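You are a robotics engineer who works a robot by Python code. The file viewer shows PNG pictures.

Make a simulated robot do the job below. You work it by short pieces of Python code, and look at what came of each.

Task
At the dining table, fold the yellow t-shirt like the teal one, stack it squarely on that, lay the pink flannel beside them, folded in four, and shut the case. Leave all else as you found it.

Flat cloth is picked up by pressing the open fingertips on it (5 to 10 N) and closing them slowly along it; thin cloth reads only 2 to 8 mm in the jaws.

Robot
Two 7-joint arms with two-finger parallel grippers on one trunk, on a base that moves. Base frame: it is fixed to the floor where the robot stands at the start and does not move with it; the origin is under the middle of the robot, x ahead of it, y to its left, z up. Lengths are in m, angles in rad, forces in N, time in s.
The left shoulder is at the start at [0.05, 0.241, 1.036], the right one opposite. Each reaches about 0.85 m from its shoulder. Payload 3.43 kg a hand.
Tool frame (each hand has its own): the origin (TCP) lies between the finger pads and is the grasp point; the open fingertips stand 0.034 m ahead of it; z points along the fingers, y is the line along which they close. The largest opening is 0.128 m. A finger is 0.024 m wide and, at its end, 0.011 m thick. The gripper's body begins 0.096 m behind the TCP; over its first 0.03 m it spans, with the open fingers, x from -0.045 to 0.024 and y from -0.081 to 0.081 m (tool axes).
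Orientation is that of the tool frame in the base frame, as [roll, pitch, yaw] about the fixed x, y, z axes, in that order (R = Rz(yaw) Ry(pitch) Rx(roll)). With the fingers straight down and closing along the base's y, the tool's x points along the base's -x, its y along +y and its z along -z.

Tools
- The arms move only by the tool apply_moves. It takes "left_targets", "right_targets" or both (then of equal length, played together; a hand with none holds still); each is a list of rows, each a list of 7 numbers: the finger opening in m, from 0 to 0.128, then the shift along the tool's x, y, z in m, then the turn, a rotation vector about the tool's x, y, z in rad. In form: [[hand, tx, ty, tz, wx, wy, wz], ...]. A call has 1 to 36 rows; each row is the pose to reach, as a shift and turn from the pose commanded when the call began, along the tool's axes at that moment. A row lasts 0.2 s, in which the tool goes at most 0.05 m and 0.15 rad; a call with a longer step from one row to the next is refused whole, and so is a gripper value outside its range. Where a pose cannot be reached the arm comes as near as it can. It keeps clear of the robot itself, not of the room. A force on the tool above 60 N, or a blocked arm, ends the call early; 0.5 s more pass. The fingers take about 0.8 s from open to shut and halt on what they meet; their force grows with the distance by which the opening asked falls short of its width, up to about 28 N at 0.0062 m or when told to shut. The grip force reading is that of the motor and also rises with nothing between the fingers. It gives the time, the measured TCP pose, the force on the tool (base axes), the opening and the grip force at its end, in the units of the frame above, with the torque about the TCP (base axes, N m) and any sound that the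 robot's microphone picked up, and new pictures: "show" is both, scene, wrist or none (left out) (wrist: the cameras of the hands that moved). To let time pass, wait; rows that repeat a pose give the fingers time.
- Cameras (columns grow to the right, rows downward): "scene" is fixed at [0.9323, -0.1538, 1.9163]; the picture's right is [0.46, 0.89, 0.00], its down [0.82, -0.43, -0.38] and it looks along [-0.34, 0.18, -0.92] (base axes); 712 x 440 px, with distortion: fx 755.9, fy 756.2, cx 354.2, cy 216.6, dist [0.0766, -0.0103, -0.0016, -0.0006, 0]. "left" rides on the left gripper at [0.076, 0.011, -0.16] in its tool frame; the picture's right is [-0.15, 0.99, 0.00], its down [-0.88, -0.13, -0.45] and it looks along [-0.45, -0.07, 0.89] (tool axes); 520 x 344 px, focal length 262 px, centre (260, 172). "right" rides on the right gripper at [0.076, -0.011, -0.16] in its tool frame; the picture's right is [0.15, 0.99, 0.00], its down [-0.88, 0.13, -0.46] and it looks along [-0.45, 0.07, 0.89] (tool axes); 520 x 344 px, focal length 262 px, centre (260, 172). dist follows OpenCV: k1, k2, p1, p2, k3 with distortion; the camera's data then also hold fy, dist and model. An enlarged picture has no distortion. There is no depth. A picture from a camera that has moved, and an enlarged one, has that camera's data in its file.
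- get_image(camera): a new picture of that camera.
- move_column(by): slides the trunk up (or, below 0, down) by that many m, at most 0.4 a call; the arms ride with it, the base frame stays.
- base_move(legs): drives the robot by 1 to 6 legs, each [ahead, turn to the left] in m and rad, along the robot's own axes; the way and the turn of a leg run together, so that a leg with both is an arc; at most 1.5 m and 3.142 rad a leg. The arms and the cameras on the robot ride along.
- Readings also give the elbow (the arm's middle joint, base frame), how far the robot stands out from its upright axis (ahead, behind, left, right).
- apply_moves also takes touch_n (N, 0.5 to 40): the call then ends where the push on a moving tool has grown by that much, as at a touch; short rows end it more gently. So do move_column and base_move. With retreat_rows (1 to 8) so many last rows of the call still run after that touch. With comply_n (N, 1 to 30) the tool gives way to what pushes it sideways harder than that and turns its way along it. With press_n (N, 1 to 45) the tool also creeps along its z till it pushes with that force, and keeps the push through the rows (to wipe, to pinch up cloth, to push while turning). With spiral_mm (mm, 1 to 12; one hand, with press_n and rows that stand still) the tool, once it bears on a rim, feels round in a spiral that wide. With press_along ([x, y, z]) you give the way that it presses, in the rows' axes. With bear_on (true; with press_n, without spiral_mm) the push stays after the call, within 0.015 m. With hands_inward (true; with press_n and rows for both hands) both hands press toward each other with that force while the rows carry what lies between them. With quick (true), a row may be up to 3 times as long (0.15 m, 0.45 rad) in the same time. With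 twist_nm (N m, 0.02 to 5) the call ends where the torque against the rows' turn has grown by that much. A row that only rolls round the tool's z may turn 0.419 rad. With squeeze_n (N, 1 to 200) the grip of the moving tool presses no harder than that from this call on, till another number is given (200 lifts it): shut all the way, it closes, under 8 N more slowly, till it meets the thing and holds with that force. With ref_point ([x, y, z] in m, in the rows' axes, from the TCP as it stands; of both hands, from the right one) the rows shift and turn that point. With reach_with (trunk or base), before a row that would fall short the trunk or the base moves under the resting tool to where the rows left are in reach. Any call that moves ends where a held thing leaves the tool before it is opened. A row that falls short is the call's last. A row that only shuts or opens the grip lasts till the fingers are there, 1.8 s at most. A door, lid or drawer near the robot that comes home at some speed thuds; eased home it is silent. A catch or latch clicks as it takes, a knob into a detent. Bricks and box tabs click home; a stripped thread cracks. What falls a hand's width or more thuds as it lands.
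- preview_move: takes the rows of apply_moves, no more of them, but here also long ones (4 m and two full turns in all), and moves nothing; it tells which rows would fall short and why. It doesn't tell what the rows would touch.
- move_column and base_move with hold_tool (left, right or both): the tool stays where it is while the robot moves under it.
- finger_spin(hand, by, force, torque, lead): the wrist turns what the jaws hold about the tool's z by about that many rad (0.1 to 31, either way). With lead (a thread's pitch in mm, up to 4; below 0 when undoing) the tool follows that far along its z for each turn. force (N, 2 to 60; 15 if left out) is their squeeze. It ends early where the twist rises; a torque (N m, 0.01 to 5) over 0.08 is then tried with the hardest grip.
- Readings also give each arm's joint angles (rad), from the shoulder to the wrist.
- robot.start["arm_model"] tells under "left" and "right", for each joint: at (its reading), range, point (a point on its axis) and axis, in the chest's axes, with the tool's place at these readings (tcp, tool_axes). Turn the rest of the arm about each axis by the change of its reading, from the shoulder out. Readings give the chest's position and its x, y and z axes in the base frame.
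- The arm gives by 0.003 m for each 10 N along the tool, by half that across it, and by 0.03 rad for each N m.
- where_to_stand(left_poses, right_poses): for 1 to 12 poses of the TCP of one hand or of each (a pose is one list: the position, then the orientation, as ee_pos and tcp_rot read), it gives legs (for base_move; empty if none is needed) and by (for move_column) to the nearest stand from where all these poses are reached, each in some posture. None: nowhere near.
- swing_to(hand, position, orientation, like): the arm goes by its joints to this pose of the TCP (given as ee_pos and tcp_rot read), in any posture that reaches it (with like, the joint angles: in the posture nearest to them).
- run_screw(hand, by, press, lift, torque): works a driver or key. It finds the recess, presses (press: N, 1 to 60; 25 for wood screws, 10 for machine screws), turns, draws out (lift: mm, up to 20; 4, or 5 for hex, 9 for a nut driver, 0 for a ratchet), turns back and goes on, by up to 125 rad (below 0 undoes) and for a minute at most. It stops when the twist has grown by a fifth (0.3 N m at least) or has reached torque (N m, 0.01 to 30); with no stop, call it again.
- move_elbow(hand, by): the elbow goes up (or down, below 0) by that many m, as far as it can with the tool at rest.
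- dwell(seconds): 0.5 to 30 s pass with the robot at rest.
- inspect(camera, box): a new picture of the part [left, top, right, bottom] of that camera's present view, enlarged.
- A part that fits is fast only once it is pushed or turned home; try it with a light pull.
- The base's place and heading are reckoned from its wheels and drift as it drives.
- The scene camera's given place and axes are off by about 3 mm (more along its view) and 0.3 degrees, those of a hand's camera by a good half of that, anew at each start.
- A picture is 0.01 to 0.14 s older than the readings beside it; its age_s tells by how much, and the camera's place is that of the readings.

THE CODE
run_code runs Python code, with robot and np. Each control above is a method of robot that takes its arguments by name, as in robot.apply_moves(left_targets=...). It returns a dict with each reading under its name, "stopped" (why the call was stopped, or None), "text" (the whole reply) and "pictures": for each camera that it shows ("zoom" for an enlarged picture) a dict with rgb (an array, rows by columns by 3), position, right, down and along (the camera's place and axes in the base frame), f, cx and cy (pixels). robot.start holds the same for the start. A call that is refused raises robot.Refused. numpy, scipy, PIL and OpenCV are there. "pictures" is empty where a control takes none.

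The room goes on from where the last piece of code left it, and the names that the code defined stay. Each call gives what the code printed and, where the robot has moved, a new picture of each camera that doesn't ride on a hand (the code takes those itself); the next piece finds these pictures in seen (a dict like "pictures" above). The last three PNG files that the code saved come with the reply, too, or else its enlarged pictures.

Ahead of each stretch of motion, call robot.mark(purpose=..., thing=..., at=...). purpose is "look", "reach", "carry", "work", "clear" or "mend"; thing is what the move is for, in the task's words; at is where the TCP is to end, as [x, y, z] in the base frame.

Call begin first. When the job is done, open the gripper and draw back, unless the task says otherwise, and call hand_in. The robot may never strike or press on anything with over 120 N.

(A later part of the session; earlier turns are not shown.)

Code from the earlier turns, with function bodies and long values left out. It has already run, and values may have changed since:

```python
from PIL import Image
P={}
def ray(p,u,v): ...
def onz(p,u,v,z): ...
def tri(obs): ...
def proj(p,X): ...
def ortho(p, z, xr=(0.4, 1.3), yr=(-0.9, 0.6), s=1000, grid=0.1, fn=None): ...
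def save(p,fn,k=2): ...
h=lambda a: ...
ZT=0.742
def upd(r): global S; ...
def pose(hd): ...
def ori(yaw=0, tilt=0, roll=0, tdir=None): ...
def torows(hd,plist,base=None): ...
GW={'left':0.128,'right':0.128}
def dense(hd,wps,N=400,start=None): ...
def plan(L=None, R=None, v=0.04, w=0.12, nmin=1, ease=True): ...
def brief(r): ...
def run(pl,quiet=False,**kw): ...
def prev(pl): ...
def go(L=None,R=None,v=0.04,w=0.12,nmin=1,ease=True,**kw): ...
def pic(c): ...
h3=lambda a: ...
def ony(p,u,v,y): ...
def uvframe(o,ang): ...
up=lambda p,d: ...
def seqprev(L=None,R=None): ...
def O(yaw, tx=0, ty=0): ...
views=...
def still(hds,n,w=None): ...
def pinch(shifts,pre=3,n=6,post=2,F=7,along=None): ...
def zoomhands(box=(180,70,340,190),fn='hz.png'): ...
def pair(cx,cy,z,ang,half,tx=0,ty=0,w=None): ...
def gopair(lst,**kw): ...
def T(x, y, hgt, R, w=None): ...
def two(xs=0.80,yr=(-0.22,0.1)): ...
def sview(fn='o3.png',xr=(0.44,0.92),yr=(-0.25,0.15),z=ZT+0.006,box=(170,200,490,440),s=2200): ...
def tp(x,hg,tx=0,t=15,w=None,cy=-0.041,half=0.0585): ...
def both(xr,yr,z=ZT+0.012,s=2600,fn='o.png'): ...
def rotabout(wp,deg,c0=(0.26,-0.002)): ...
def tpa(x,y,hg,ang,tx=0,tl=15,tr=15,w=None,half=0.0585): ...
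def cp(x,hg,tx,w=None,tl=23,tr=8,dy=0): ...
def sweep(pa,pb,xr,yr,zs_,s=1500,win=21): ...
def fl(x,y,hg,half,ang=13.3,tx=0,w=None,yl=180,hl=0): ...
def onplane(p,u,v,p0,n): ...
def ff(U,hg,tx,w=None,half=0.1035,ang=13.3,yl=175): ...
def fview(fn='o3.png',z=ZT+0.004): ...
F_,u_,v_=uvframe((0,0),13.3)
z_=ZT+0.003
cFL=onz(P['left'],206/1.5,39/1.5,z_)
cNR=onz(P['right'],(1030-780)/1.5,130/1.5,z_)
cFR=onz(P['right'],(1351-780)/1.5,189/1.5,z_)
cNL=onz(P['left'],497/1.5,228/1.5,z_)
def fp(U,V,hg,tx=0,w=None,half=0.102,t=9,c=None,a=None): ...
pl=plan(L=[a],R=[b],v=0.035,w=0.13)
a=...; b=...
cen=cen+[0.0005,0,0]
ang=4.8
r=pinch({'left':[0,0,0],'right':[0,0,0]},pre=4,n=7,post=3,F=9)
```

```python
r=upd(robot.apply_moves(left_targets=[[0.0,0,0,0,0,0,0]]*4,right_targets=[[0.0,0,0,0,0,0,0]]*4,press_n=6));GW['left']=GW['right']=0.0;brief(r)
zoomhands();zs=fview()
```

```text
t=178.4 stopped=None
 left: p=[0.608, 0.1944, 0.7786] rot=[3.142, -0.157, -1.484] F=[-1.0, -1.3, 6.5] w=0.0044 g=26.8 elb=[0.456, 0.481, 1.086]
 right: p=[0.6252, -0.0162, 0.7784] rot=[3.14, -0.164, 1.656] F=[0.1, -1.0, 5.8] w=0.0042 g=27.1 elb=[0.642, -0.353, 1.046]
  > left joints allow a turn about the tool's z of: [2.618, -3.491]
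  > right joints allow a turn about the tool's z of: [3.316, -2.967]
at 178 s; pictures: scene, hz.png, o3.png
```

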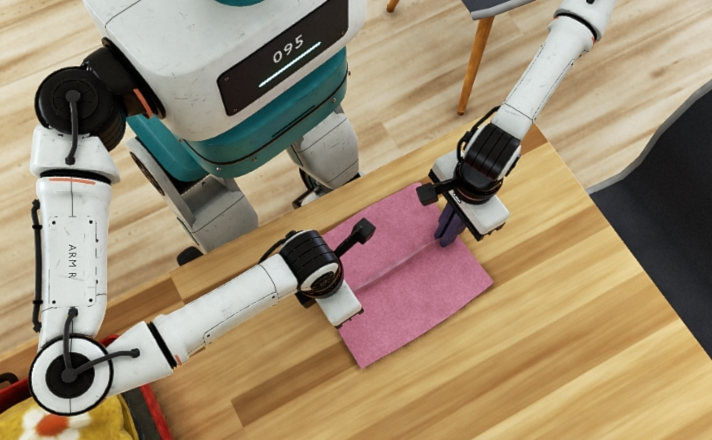

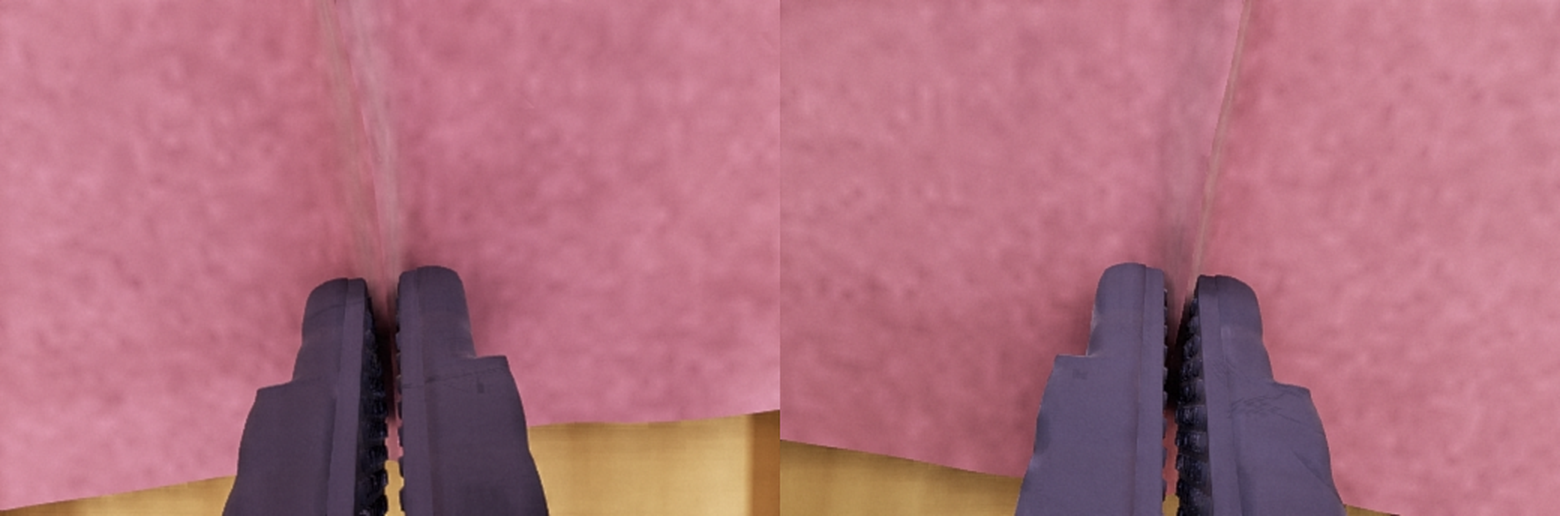

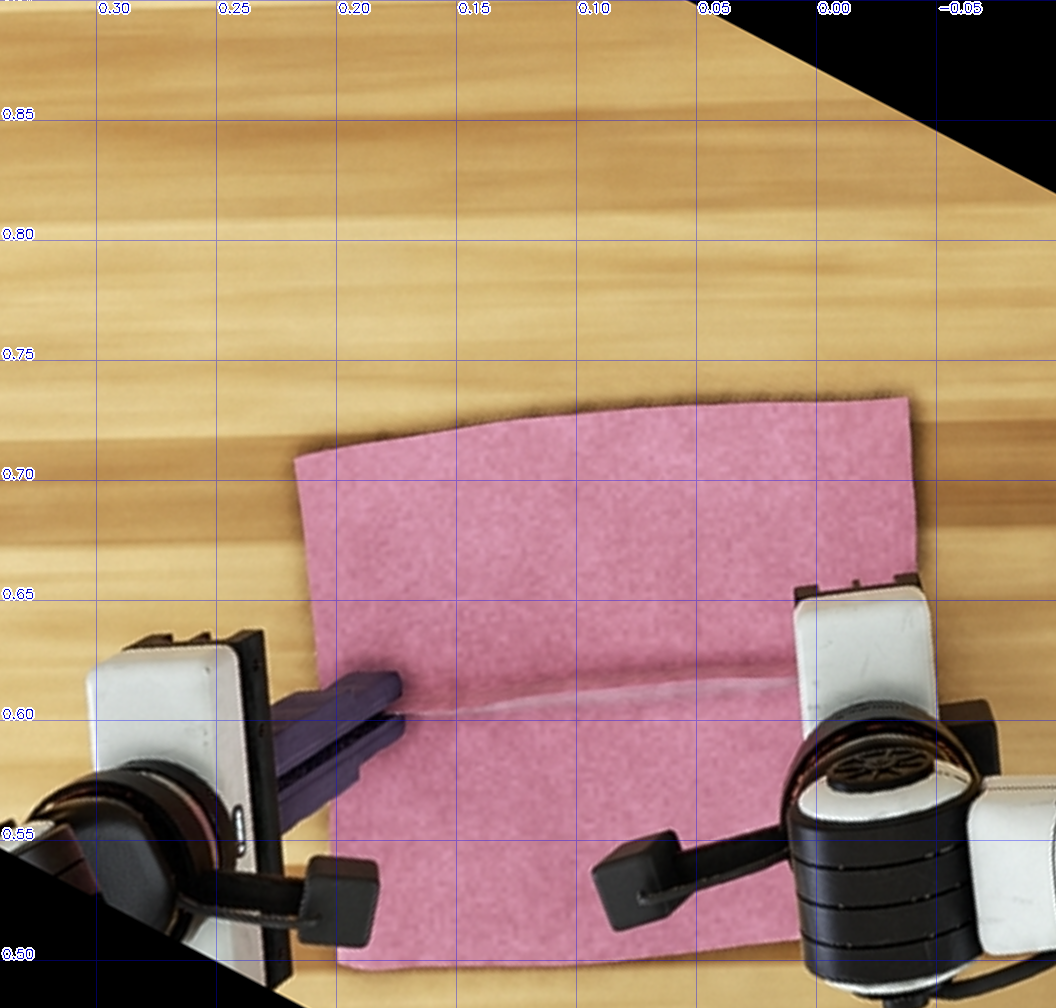

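```python
robot.mark(purpose='work',thing='the pink flannel: first fold',at=[0.73,0.13,0.93])
r=gopair([fp(0,0,0.08,half=0.101),fp(0.01,-0.005,0.14,4,half=0.101),fp(0.11,-0.075,0.15,18,half=0.101)],v=0.028)
views();zs=robot.inspect(camera='scene',box=[280,200,580,440])['pictures']['zoom'];save(zs,'z0.png',2)
```

```text
t=181.1 stopped=None
 left: p=[0.7145, 0.1283, 0.9208] rot=[-2.826, -0.157, -1.511] F=[-0.7, 0.5, -0.3] w=0.0042 g=26.2 elb=[0.503, 0.426, 1.156]
 right: p=[0.7325, -0.0827, 0.9216] rot=[2.826, -0.155, 1.677] F=[-1.7, -0.5, 2.0] w=0.0042 g=26.6 elb=[0.607, -0.419, 1.115]
  > left joints allow a turn about the tool's z of: [2.618, -3.316]
  > right joints allow a turn about the tool's z of: [3.142, -2.793]
at 182 s; pictures: scene, hands.png, z0.png
```

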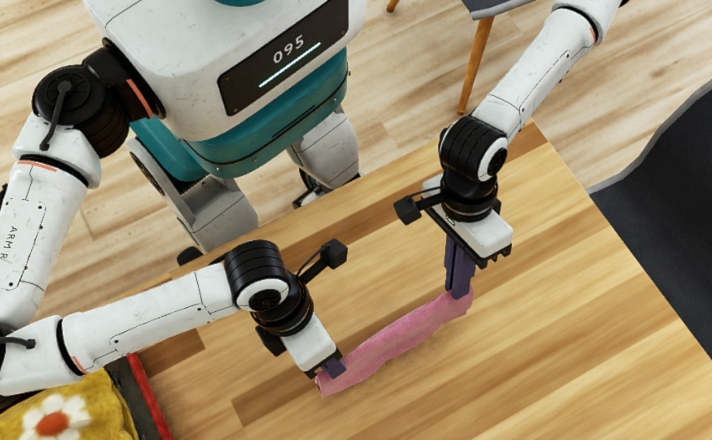

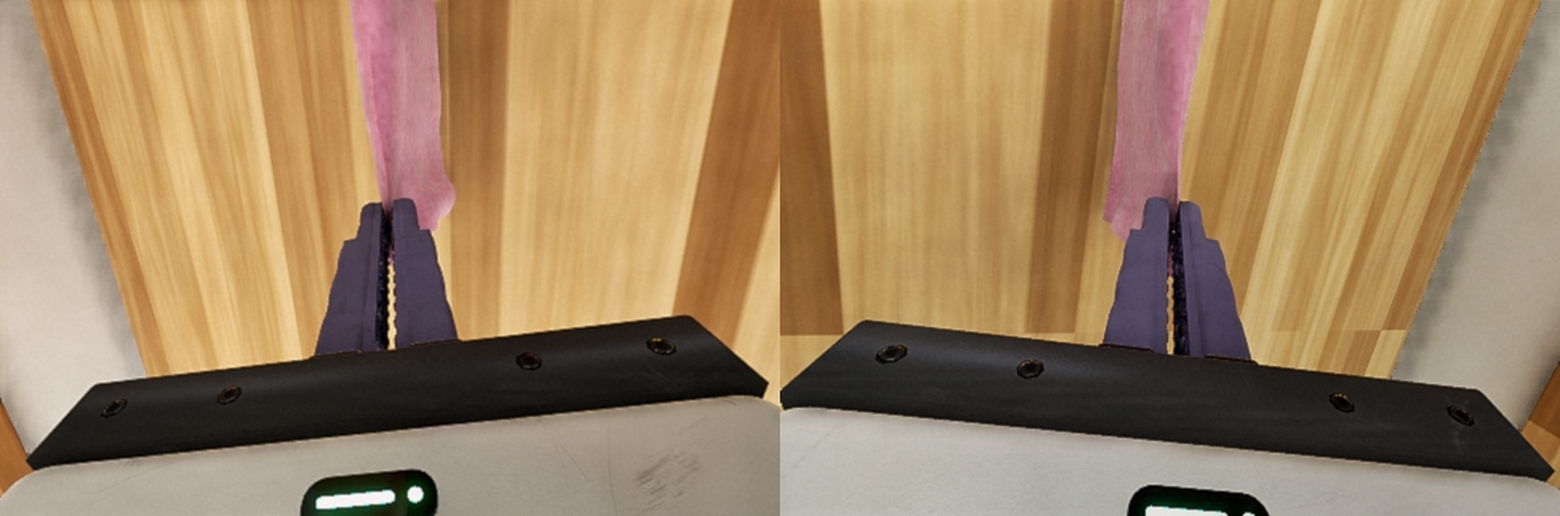

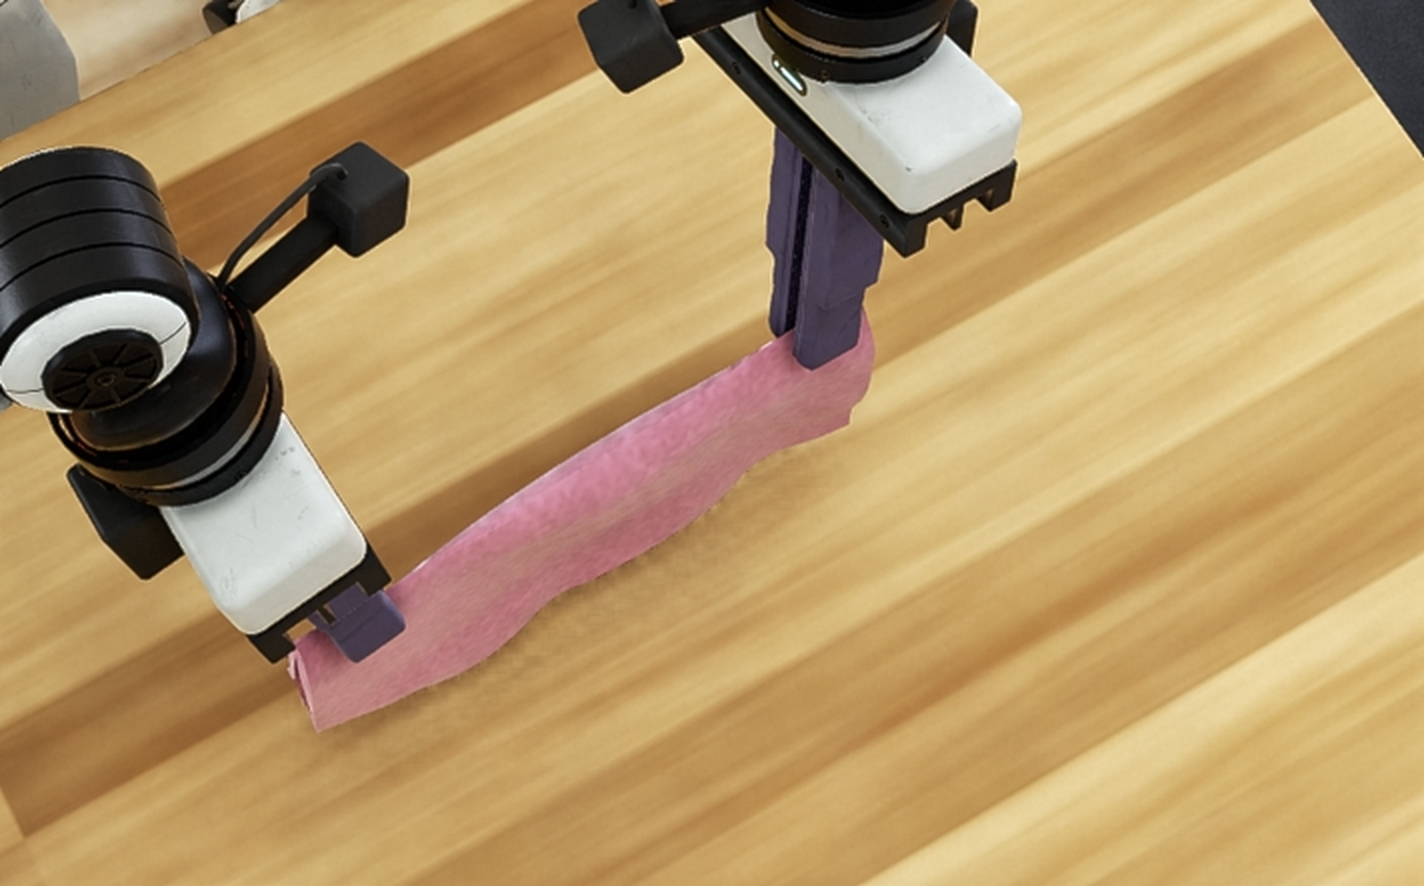

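```python
lst=[fp(0.155,-0.085,0.128,26,half=0.101),fp(0.125,-0.085,0.102,30,half=0.101),fp(0.07,-0.085,0.052,32,half=0.101),fp(0.03,-0.085,0.020,30,half=0.101)]
pl=plan(L=[a for a,b in lst],R=[b for a,b in lst],v=0.02)
r=prev(pl)
def fview(fn='o3.png',z=ZT+0.006):
    return sview(fn,xr=(0.55,0.85),yr=(-0.18,0.2),z=z,box=(230,240,540,440),s=3000)
if 'every row' in r['text']:
    r=run(pl);views();zs=fview()
```

```text
12 rows: right hand would fall short: row 10, 11, 12 (row 10: joint 4 at its end (1 is at the shoulder); short by 0.011 m and 0.0 rad; the last pose is in reach with the trunk moved by 0.05 m; with reach_with the robot looks for a place from which the rows are in reach)
at 183 s; pictures: scene
```

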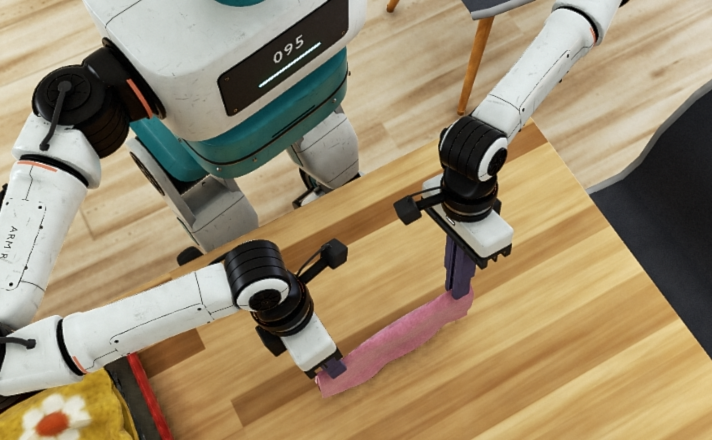

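```python
lst=[fp(0.18,-0.075,0.13,26,half=0.101),fp(0.152,-0.075,0.102,30,half=0.101),fp(0.097,-0.075,0.052,30,half=0.101),fp(0.055,-0.075,0.020,27,half=0.101)]
pl=plan(L=[a for a,b in lst],R=[b for a,b in lst],v=0.02)
r=prev(pl)
if 'every row' in r['text']:
    r=run(pl);views();zs=fview()
```

```text
13 rows: every row is in reach
t=186.1 stopped=None
 left: p=[0.6533, 0.1238, 0.7918] rot=[-2.669, -0.145, -1.524] F=[-0.5, 0.1, 2.4] w=0.0042 g=25.7 elb=[0.5, 0.435, 1.083]
 right: p=[0.6704, -0.0882, 0.7923] rot=[2.67, -0.147, 1.691] F=[0.8, -1.2, 1.6] w=0.0042 g=27.2 elb=[0.592, -0.428, 1.047]
  > left joints allow a turn about the tool's z of: [3.84, -3.665]
  > right joints allow a turn about the tool's z of: [3.665, -3.665]
at 186 s; pictures: scene, hands.png, o3.png
```

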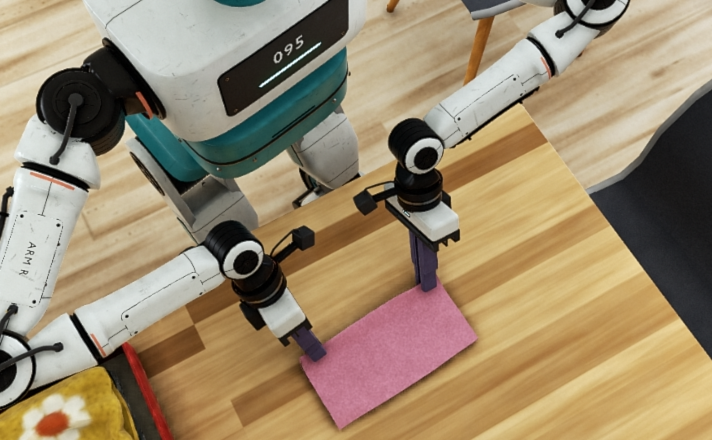

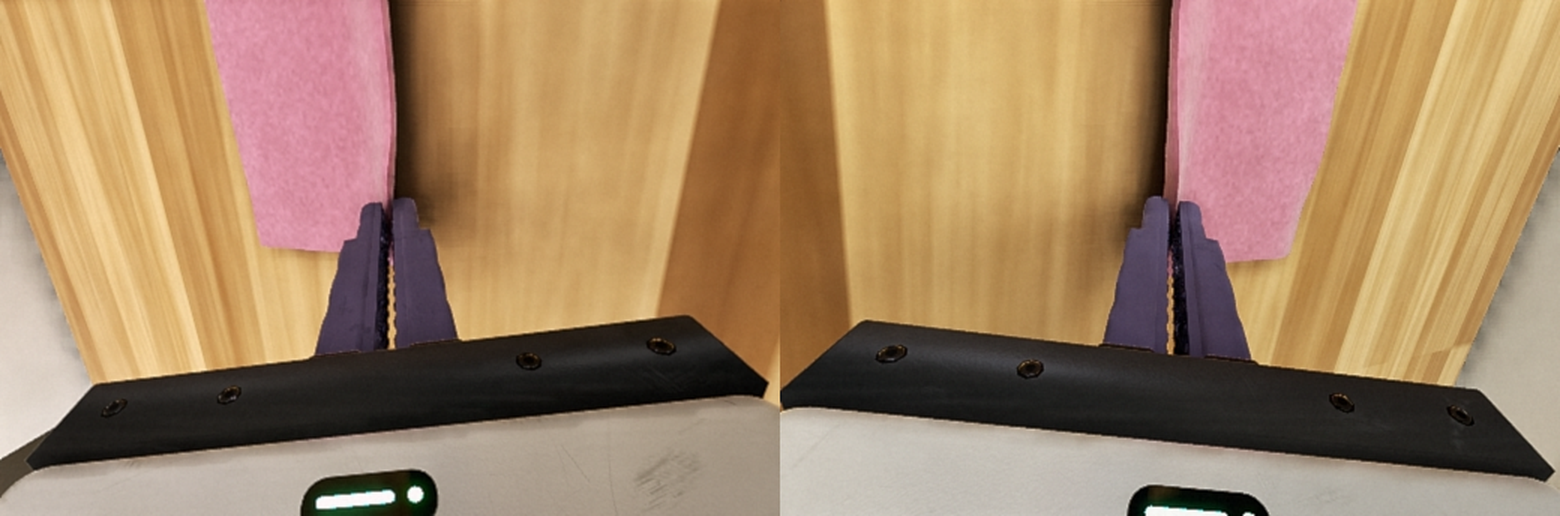

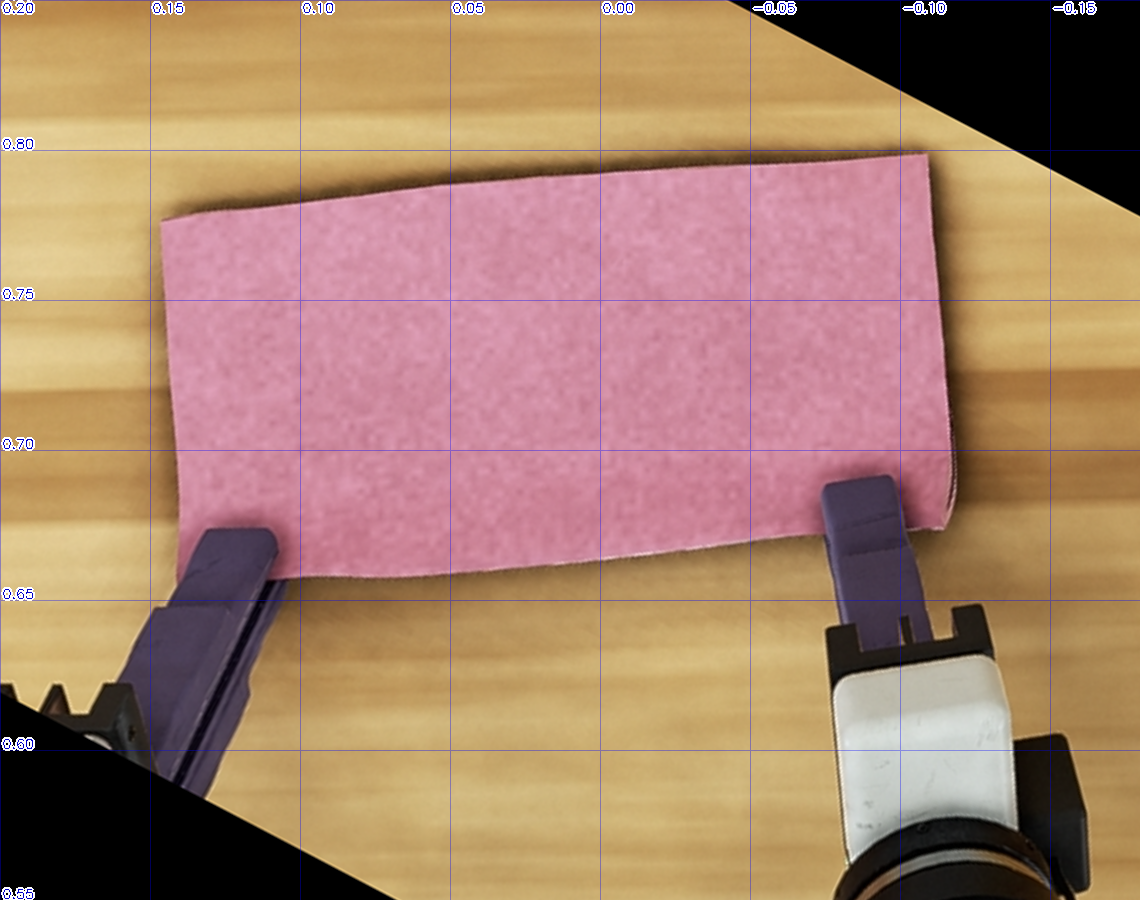

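```python
robot.mark(purpose='clear',thing='the pink flannel',at=[0.62,0.25,0.90])
r=gopair([fp(0.05,-0.075,0.024,25,half=0.101,w=0.03)],nmin=4,quiet=True)
a,b=fp(0.036,-0.075,0.07,18,half=0.101)
pl=plan(L=[a,T(0.62,0.28,0.14,O(95,8,-5),0.03)],R=[b,T(0.70,-0.06,0.10,O(-135,8,0),0.06)],v=0.04,w=0.135)
r=prev(pl)
if 'every row' in r['text']:
    r=run(pl);views();zs=fview()
```

```text
9 rows: every row is in reach
t=189.9 stopped=None
 left: p=[0.6156, 0.2826, 0.9161] rot=[-3.014, -0.096, -1.492] F=[-0.5, -1.3, -0.1] w=0.0296 g=0.1 elb=[0.383, 0.526, 1.146]
 right: p=[0.6956, -0.0603, 0.876] rot=[3.046, -0.089, 0.787] F=[0.3, -1.9, 1.1] w=0.0612 g=0.0 elb=[0.645, -0.358, 1.087]
  > left joints allow a turn about the tool's z of: [2.443, -3.491]
  > right joints allow a turn about the tool's z of: [2.269, -3.665]
at 190 s; pictures: scene, hands.png, o3.png
```

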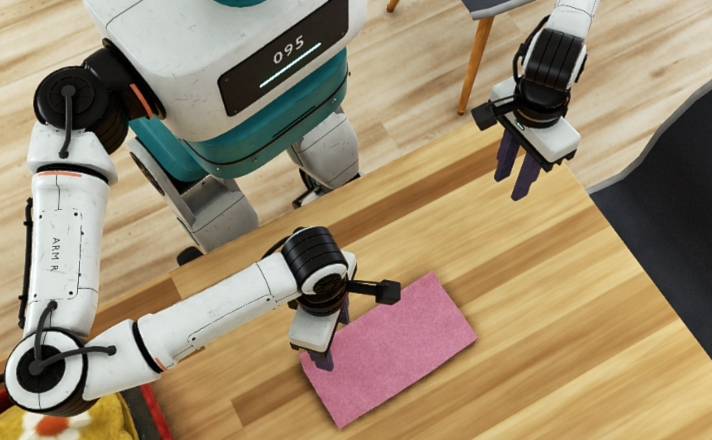

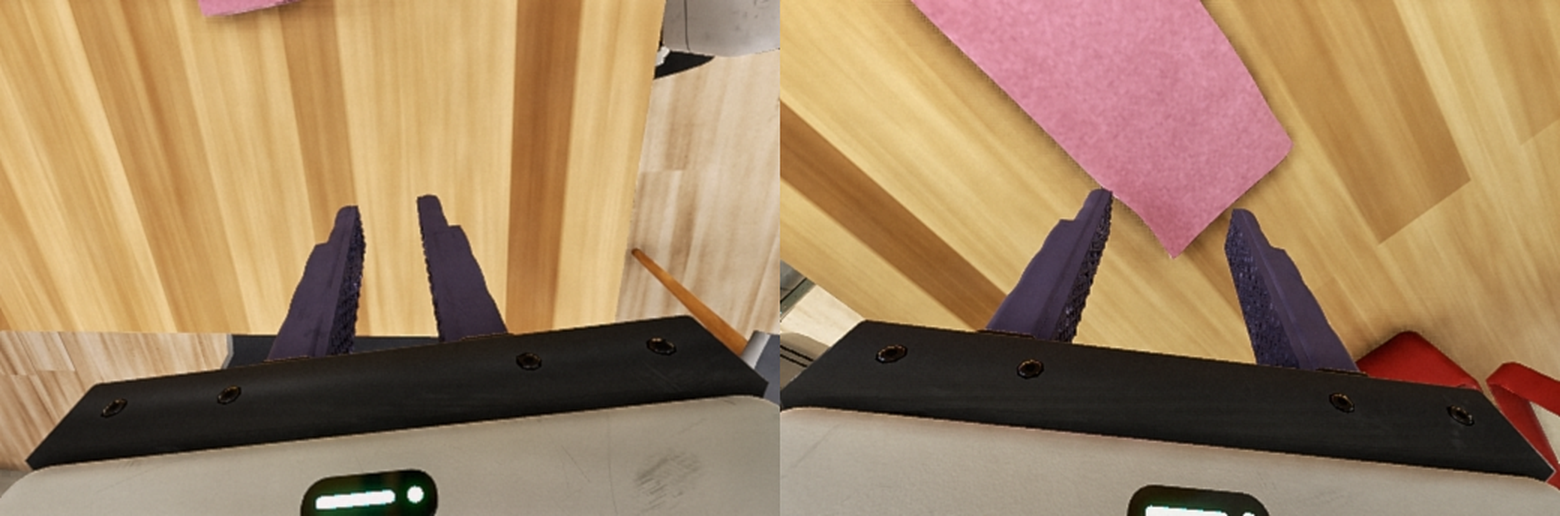

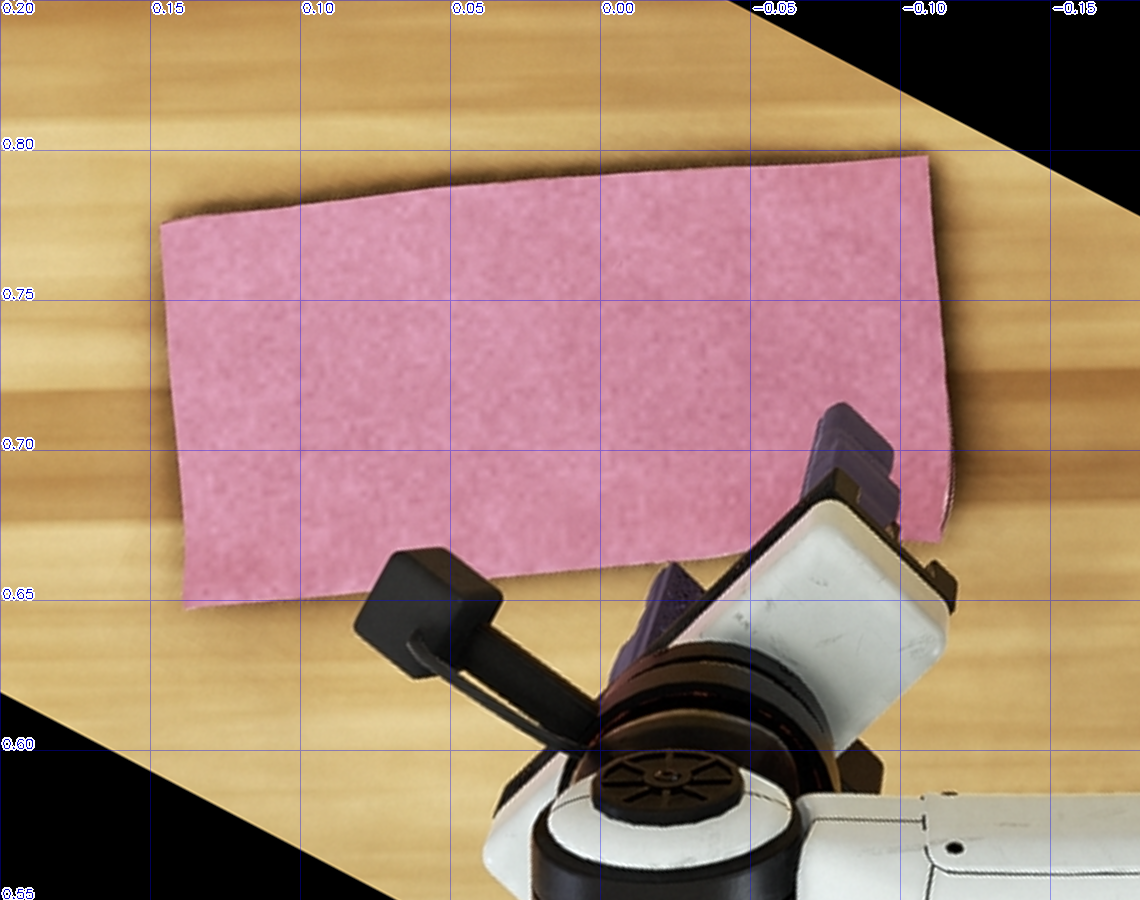

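```python
oM=O(-175)
robot.mark(purpose='reach',thing='the halved pink flannel, its middle',at=[0.724,0.022,0.782])
r=go(R=[T(0.724,0.022,0.045,oM,0.06)],v=0.035,w=0.135)
p=pic('right');ortho(p,ZT+0.008,xr=(0.62,0.84),yr=(-0.14,0.19),s=3500,grid=0.02,fn='o.png');save(p,'right.png',2)
```

```text
t=191.6 stopped=None
 left: p=[0.6156, 0.2826, 0.9159] rot=[-3.013, -0.094, -1.49] F=[-0.4, -0.9, 0.0] w=0.0296 g=0.0 elb=[0.383, 0.526, 1.146]
 right: p=[0.7234, 0.0225, 0.8216] rot=[3.138, -0.002, 0.089] F=[-1.0, -2.1, 1.9] w=0.0612 g=0.2 elb=[0.667, -0.273, 1.05]
  > right joints allow a turn about the tool's z of: [1.745, -4.363]
at 192 s; pictures: scene, o.png, right.png
```

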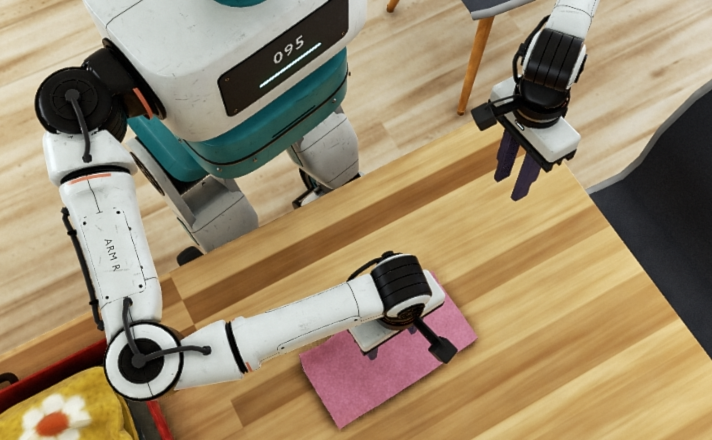

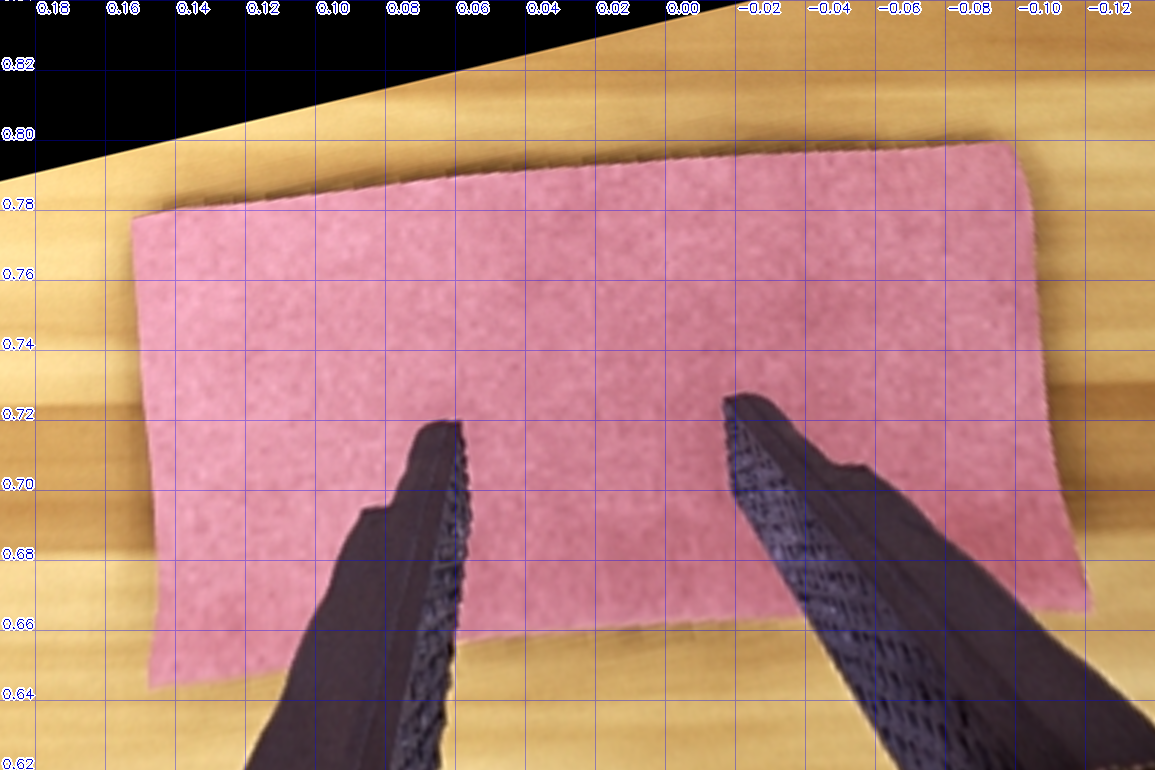

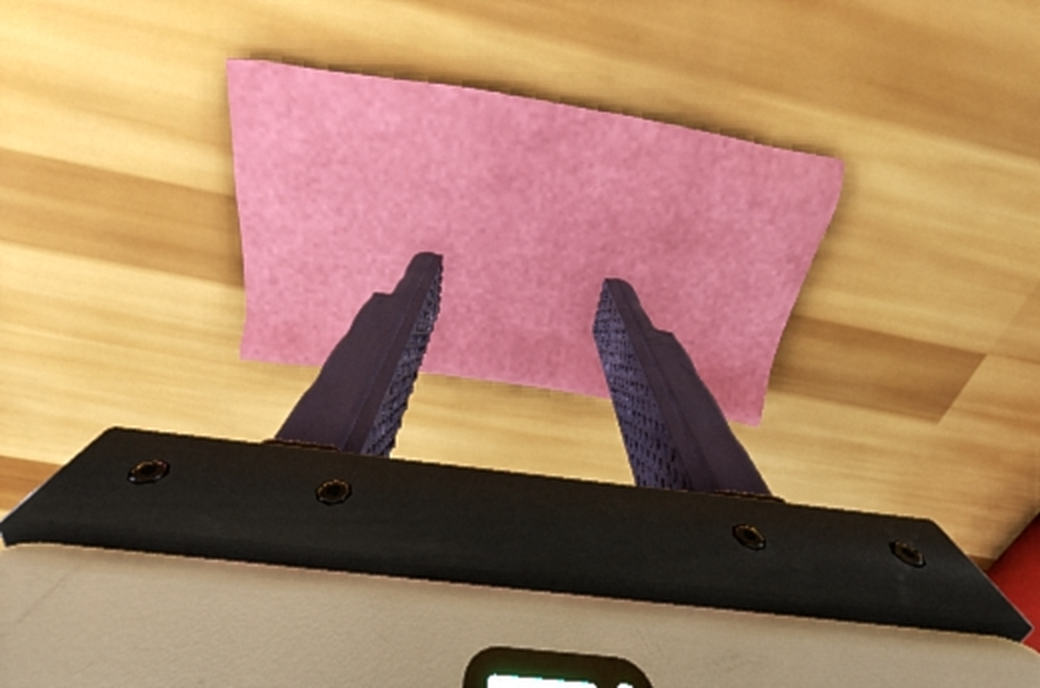

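```python
r=go(R=[T(0.724,0.020,0.007,oM)],v=0.015,quiet=True)
r=pinch({'right':[0,0,0]},pre=4,n=8,post=3,F=9)
if r['stopped']:
    r=upd(robot.apply_moves(right_targets=[[0.0,0,0,0,0,0,0]]*4,press_n=7));brief(r)
p=pic('right');save(p,'right.png',2)
za=robot.inspect(camera='right',box=[150,20,370,190])['pictures']['zoom'];save(za,'z0.png',2)
```

```text
t=198.9 stopped=None
 left: p=[0.6153, 0.2825, 0.9161] rot=[-3.012, -0.096, -1.49] F=[-0.5, -1.0, 0.1] w=0.0296 g=0.1 elb=[0.383, 0.526, 1.146]
 right: p=[0.7251, 0.0213, 0.7807] rot=[-3.136, -0.007, 0.089] F=[-0.3, 0.0, 8.7] w=0.0124 g=27.9 elb=[0.663, -0.274, 1.031]
  > right joints allow a turn about the tool's z of: [1.745, -4.363]
at 199 s; pictures: scene, right.png, z0.png
```

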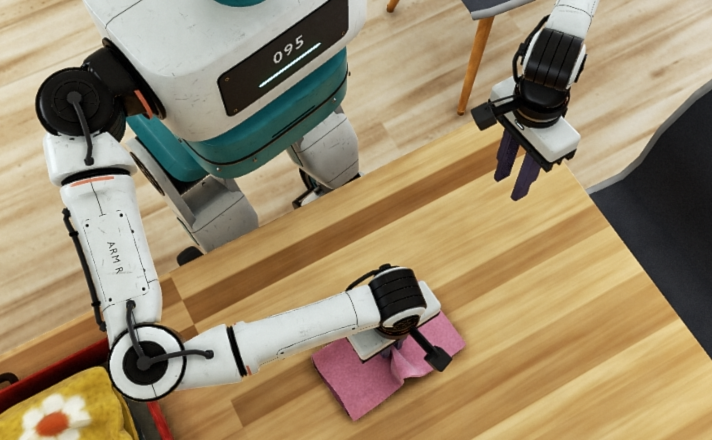

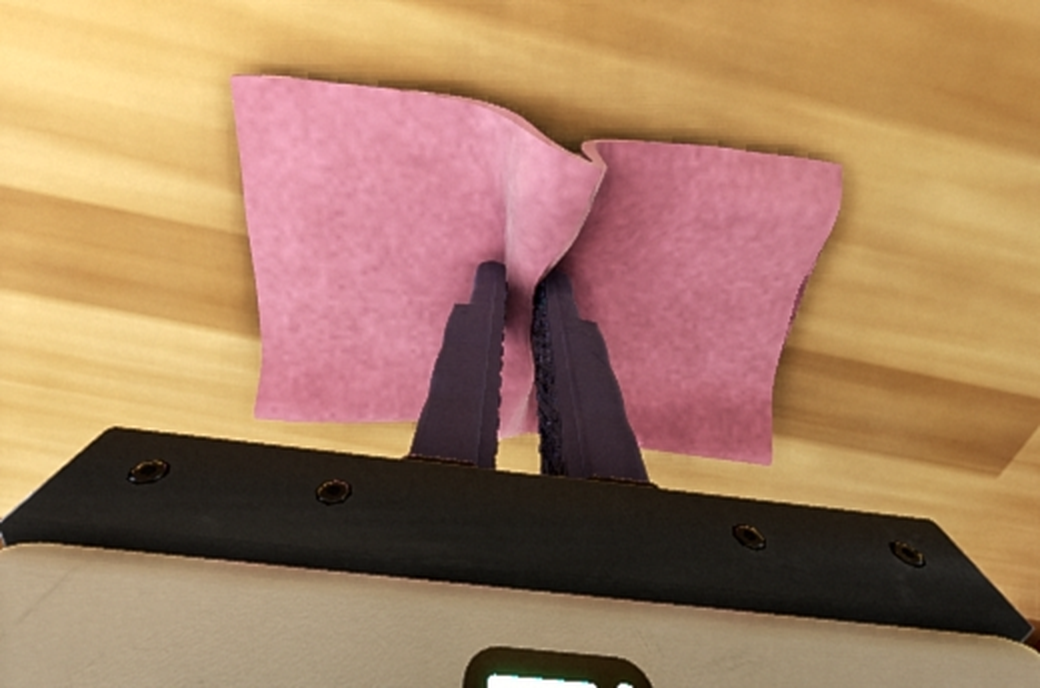

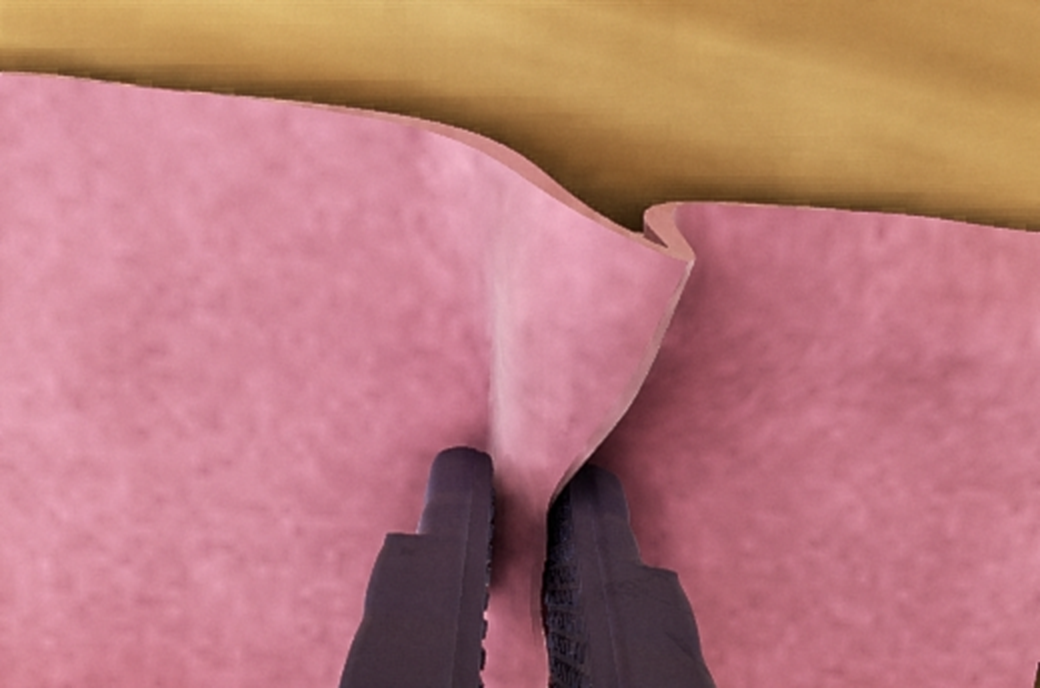

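```python
robot.mark(purpose='work',thing='the pink flannel: second fold',at=[0.70,-0.08,0.99])
r=go(R=[T(0.724,0.020,0.08,oM),T(0.72,0.0,0.16,O(-168)),T(0.70,-0.09,0.215,O(-145))],v=0.03)
p=pic('right');save(p,'right.png',2);p=pic('left');save(p,'left.png',2)
zs=robot.inspect(camera='scene',box=[230,260,470,440])['pictures']['zoom'];save(zs,'z0.png',2)
```

```text
t=201.4 stopped=None
 left: p=[0.6156, 0.2826, 0.9157] rot=[-3.014, -0.096, -1.49] F=[-0.3, -0.7, -0.4] w=0.0296 g=0.1 elb=[0.383, 0.526, 1.147]
 right: p=[0.7, -0.0915, 0.9875] rot=[-3.138, 0.009, 0.604] F=[-0.4, 0.0, 0.6] w=0.0084 g=27.6 elb=[0.632, -0.376, 1.155]
  > right joints allow a turn about the tool's z of: [2.269, -3.84]
at 202 s; pictures: scene, right.png, left.png, z0.png
```

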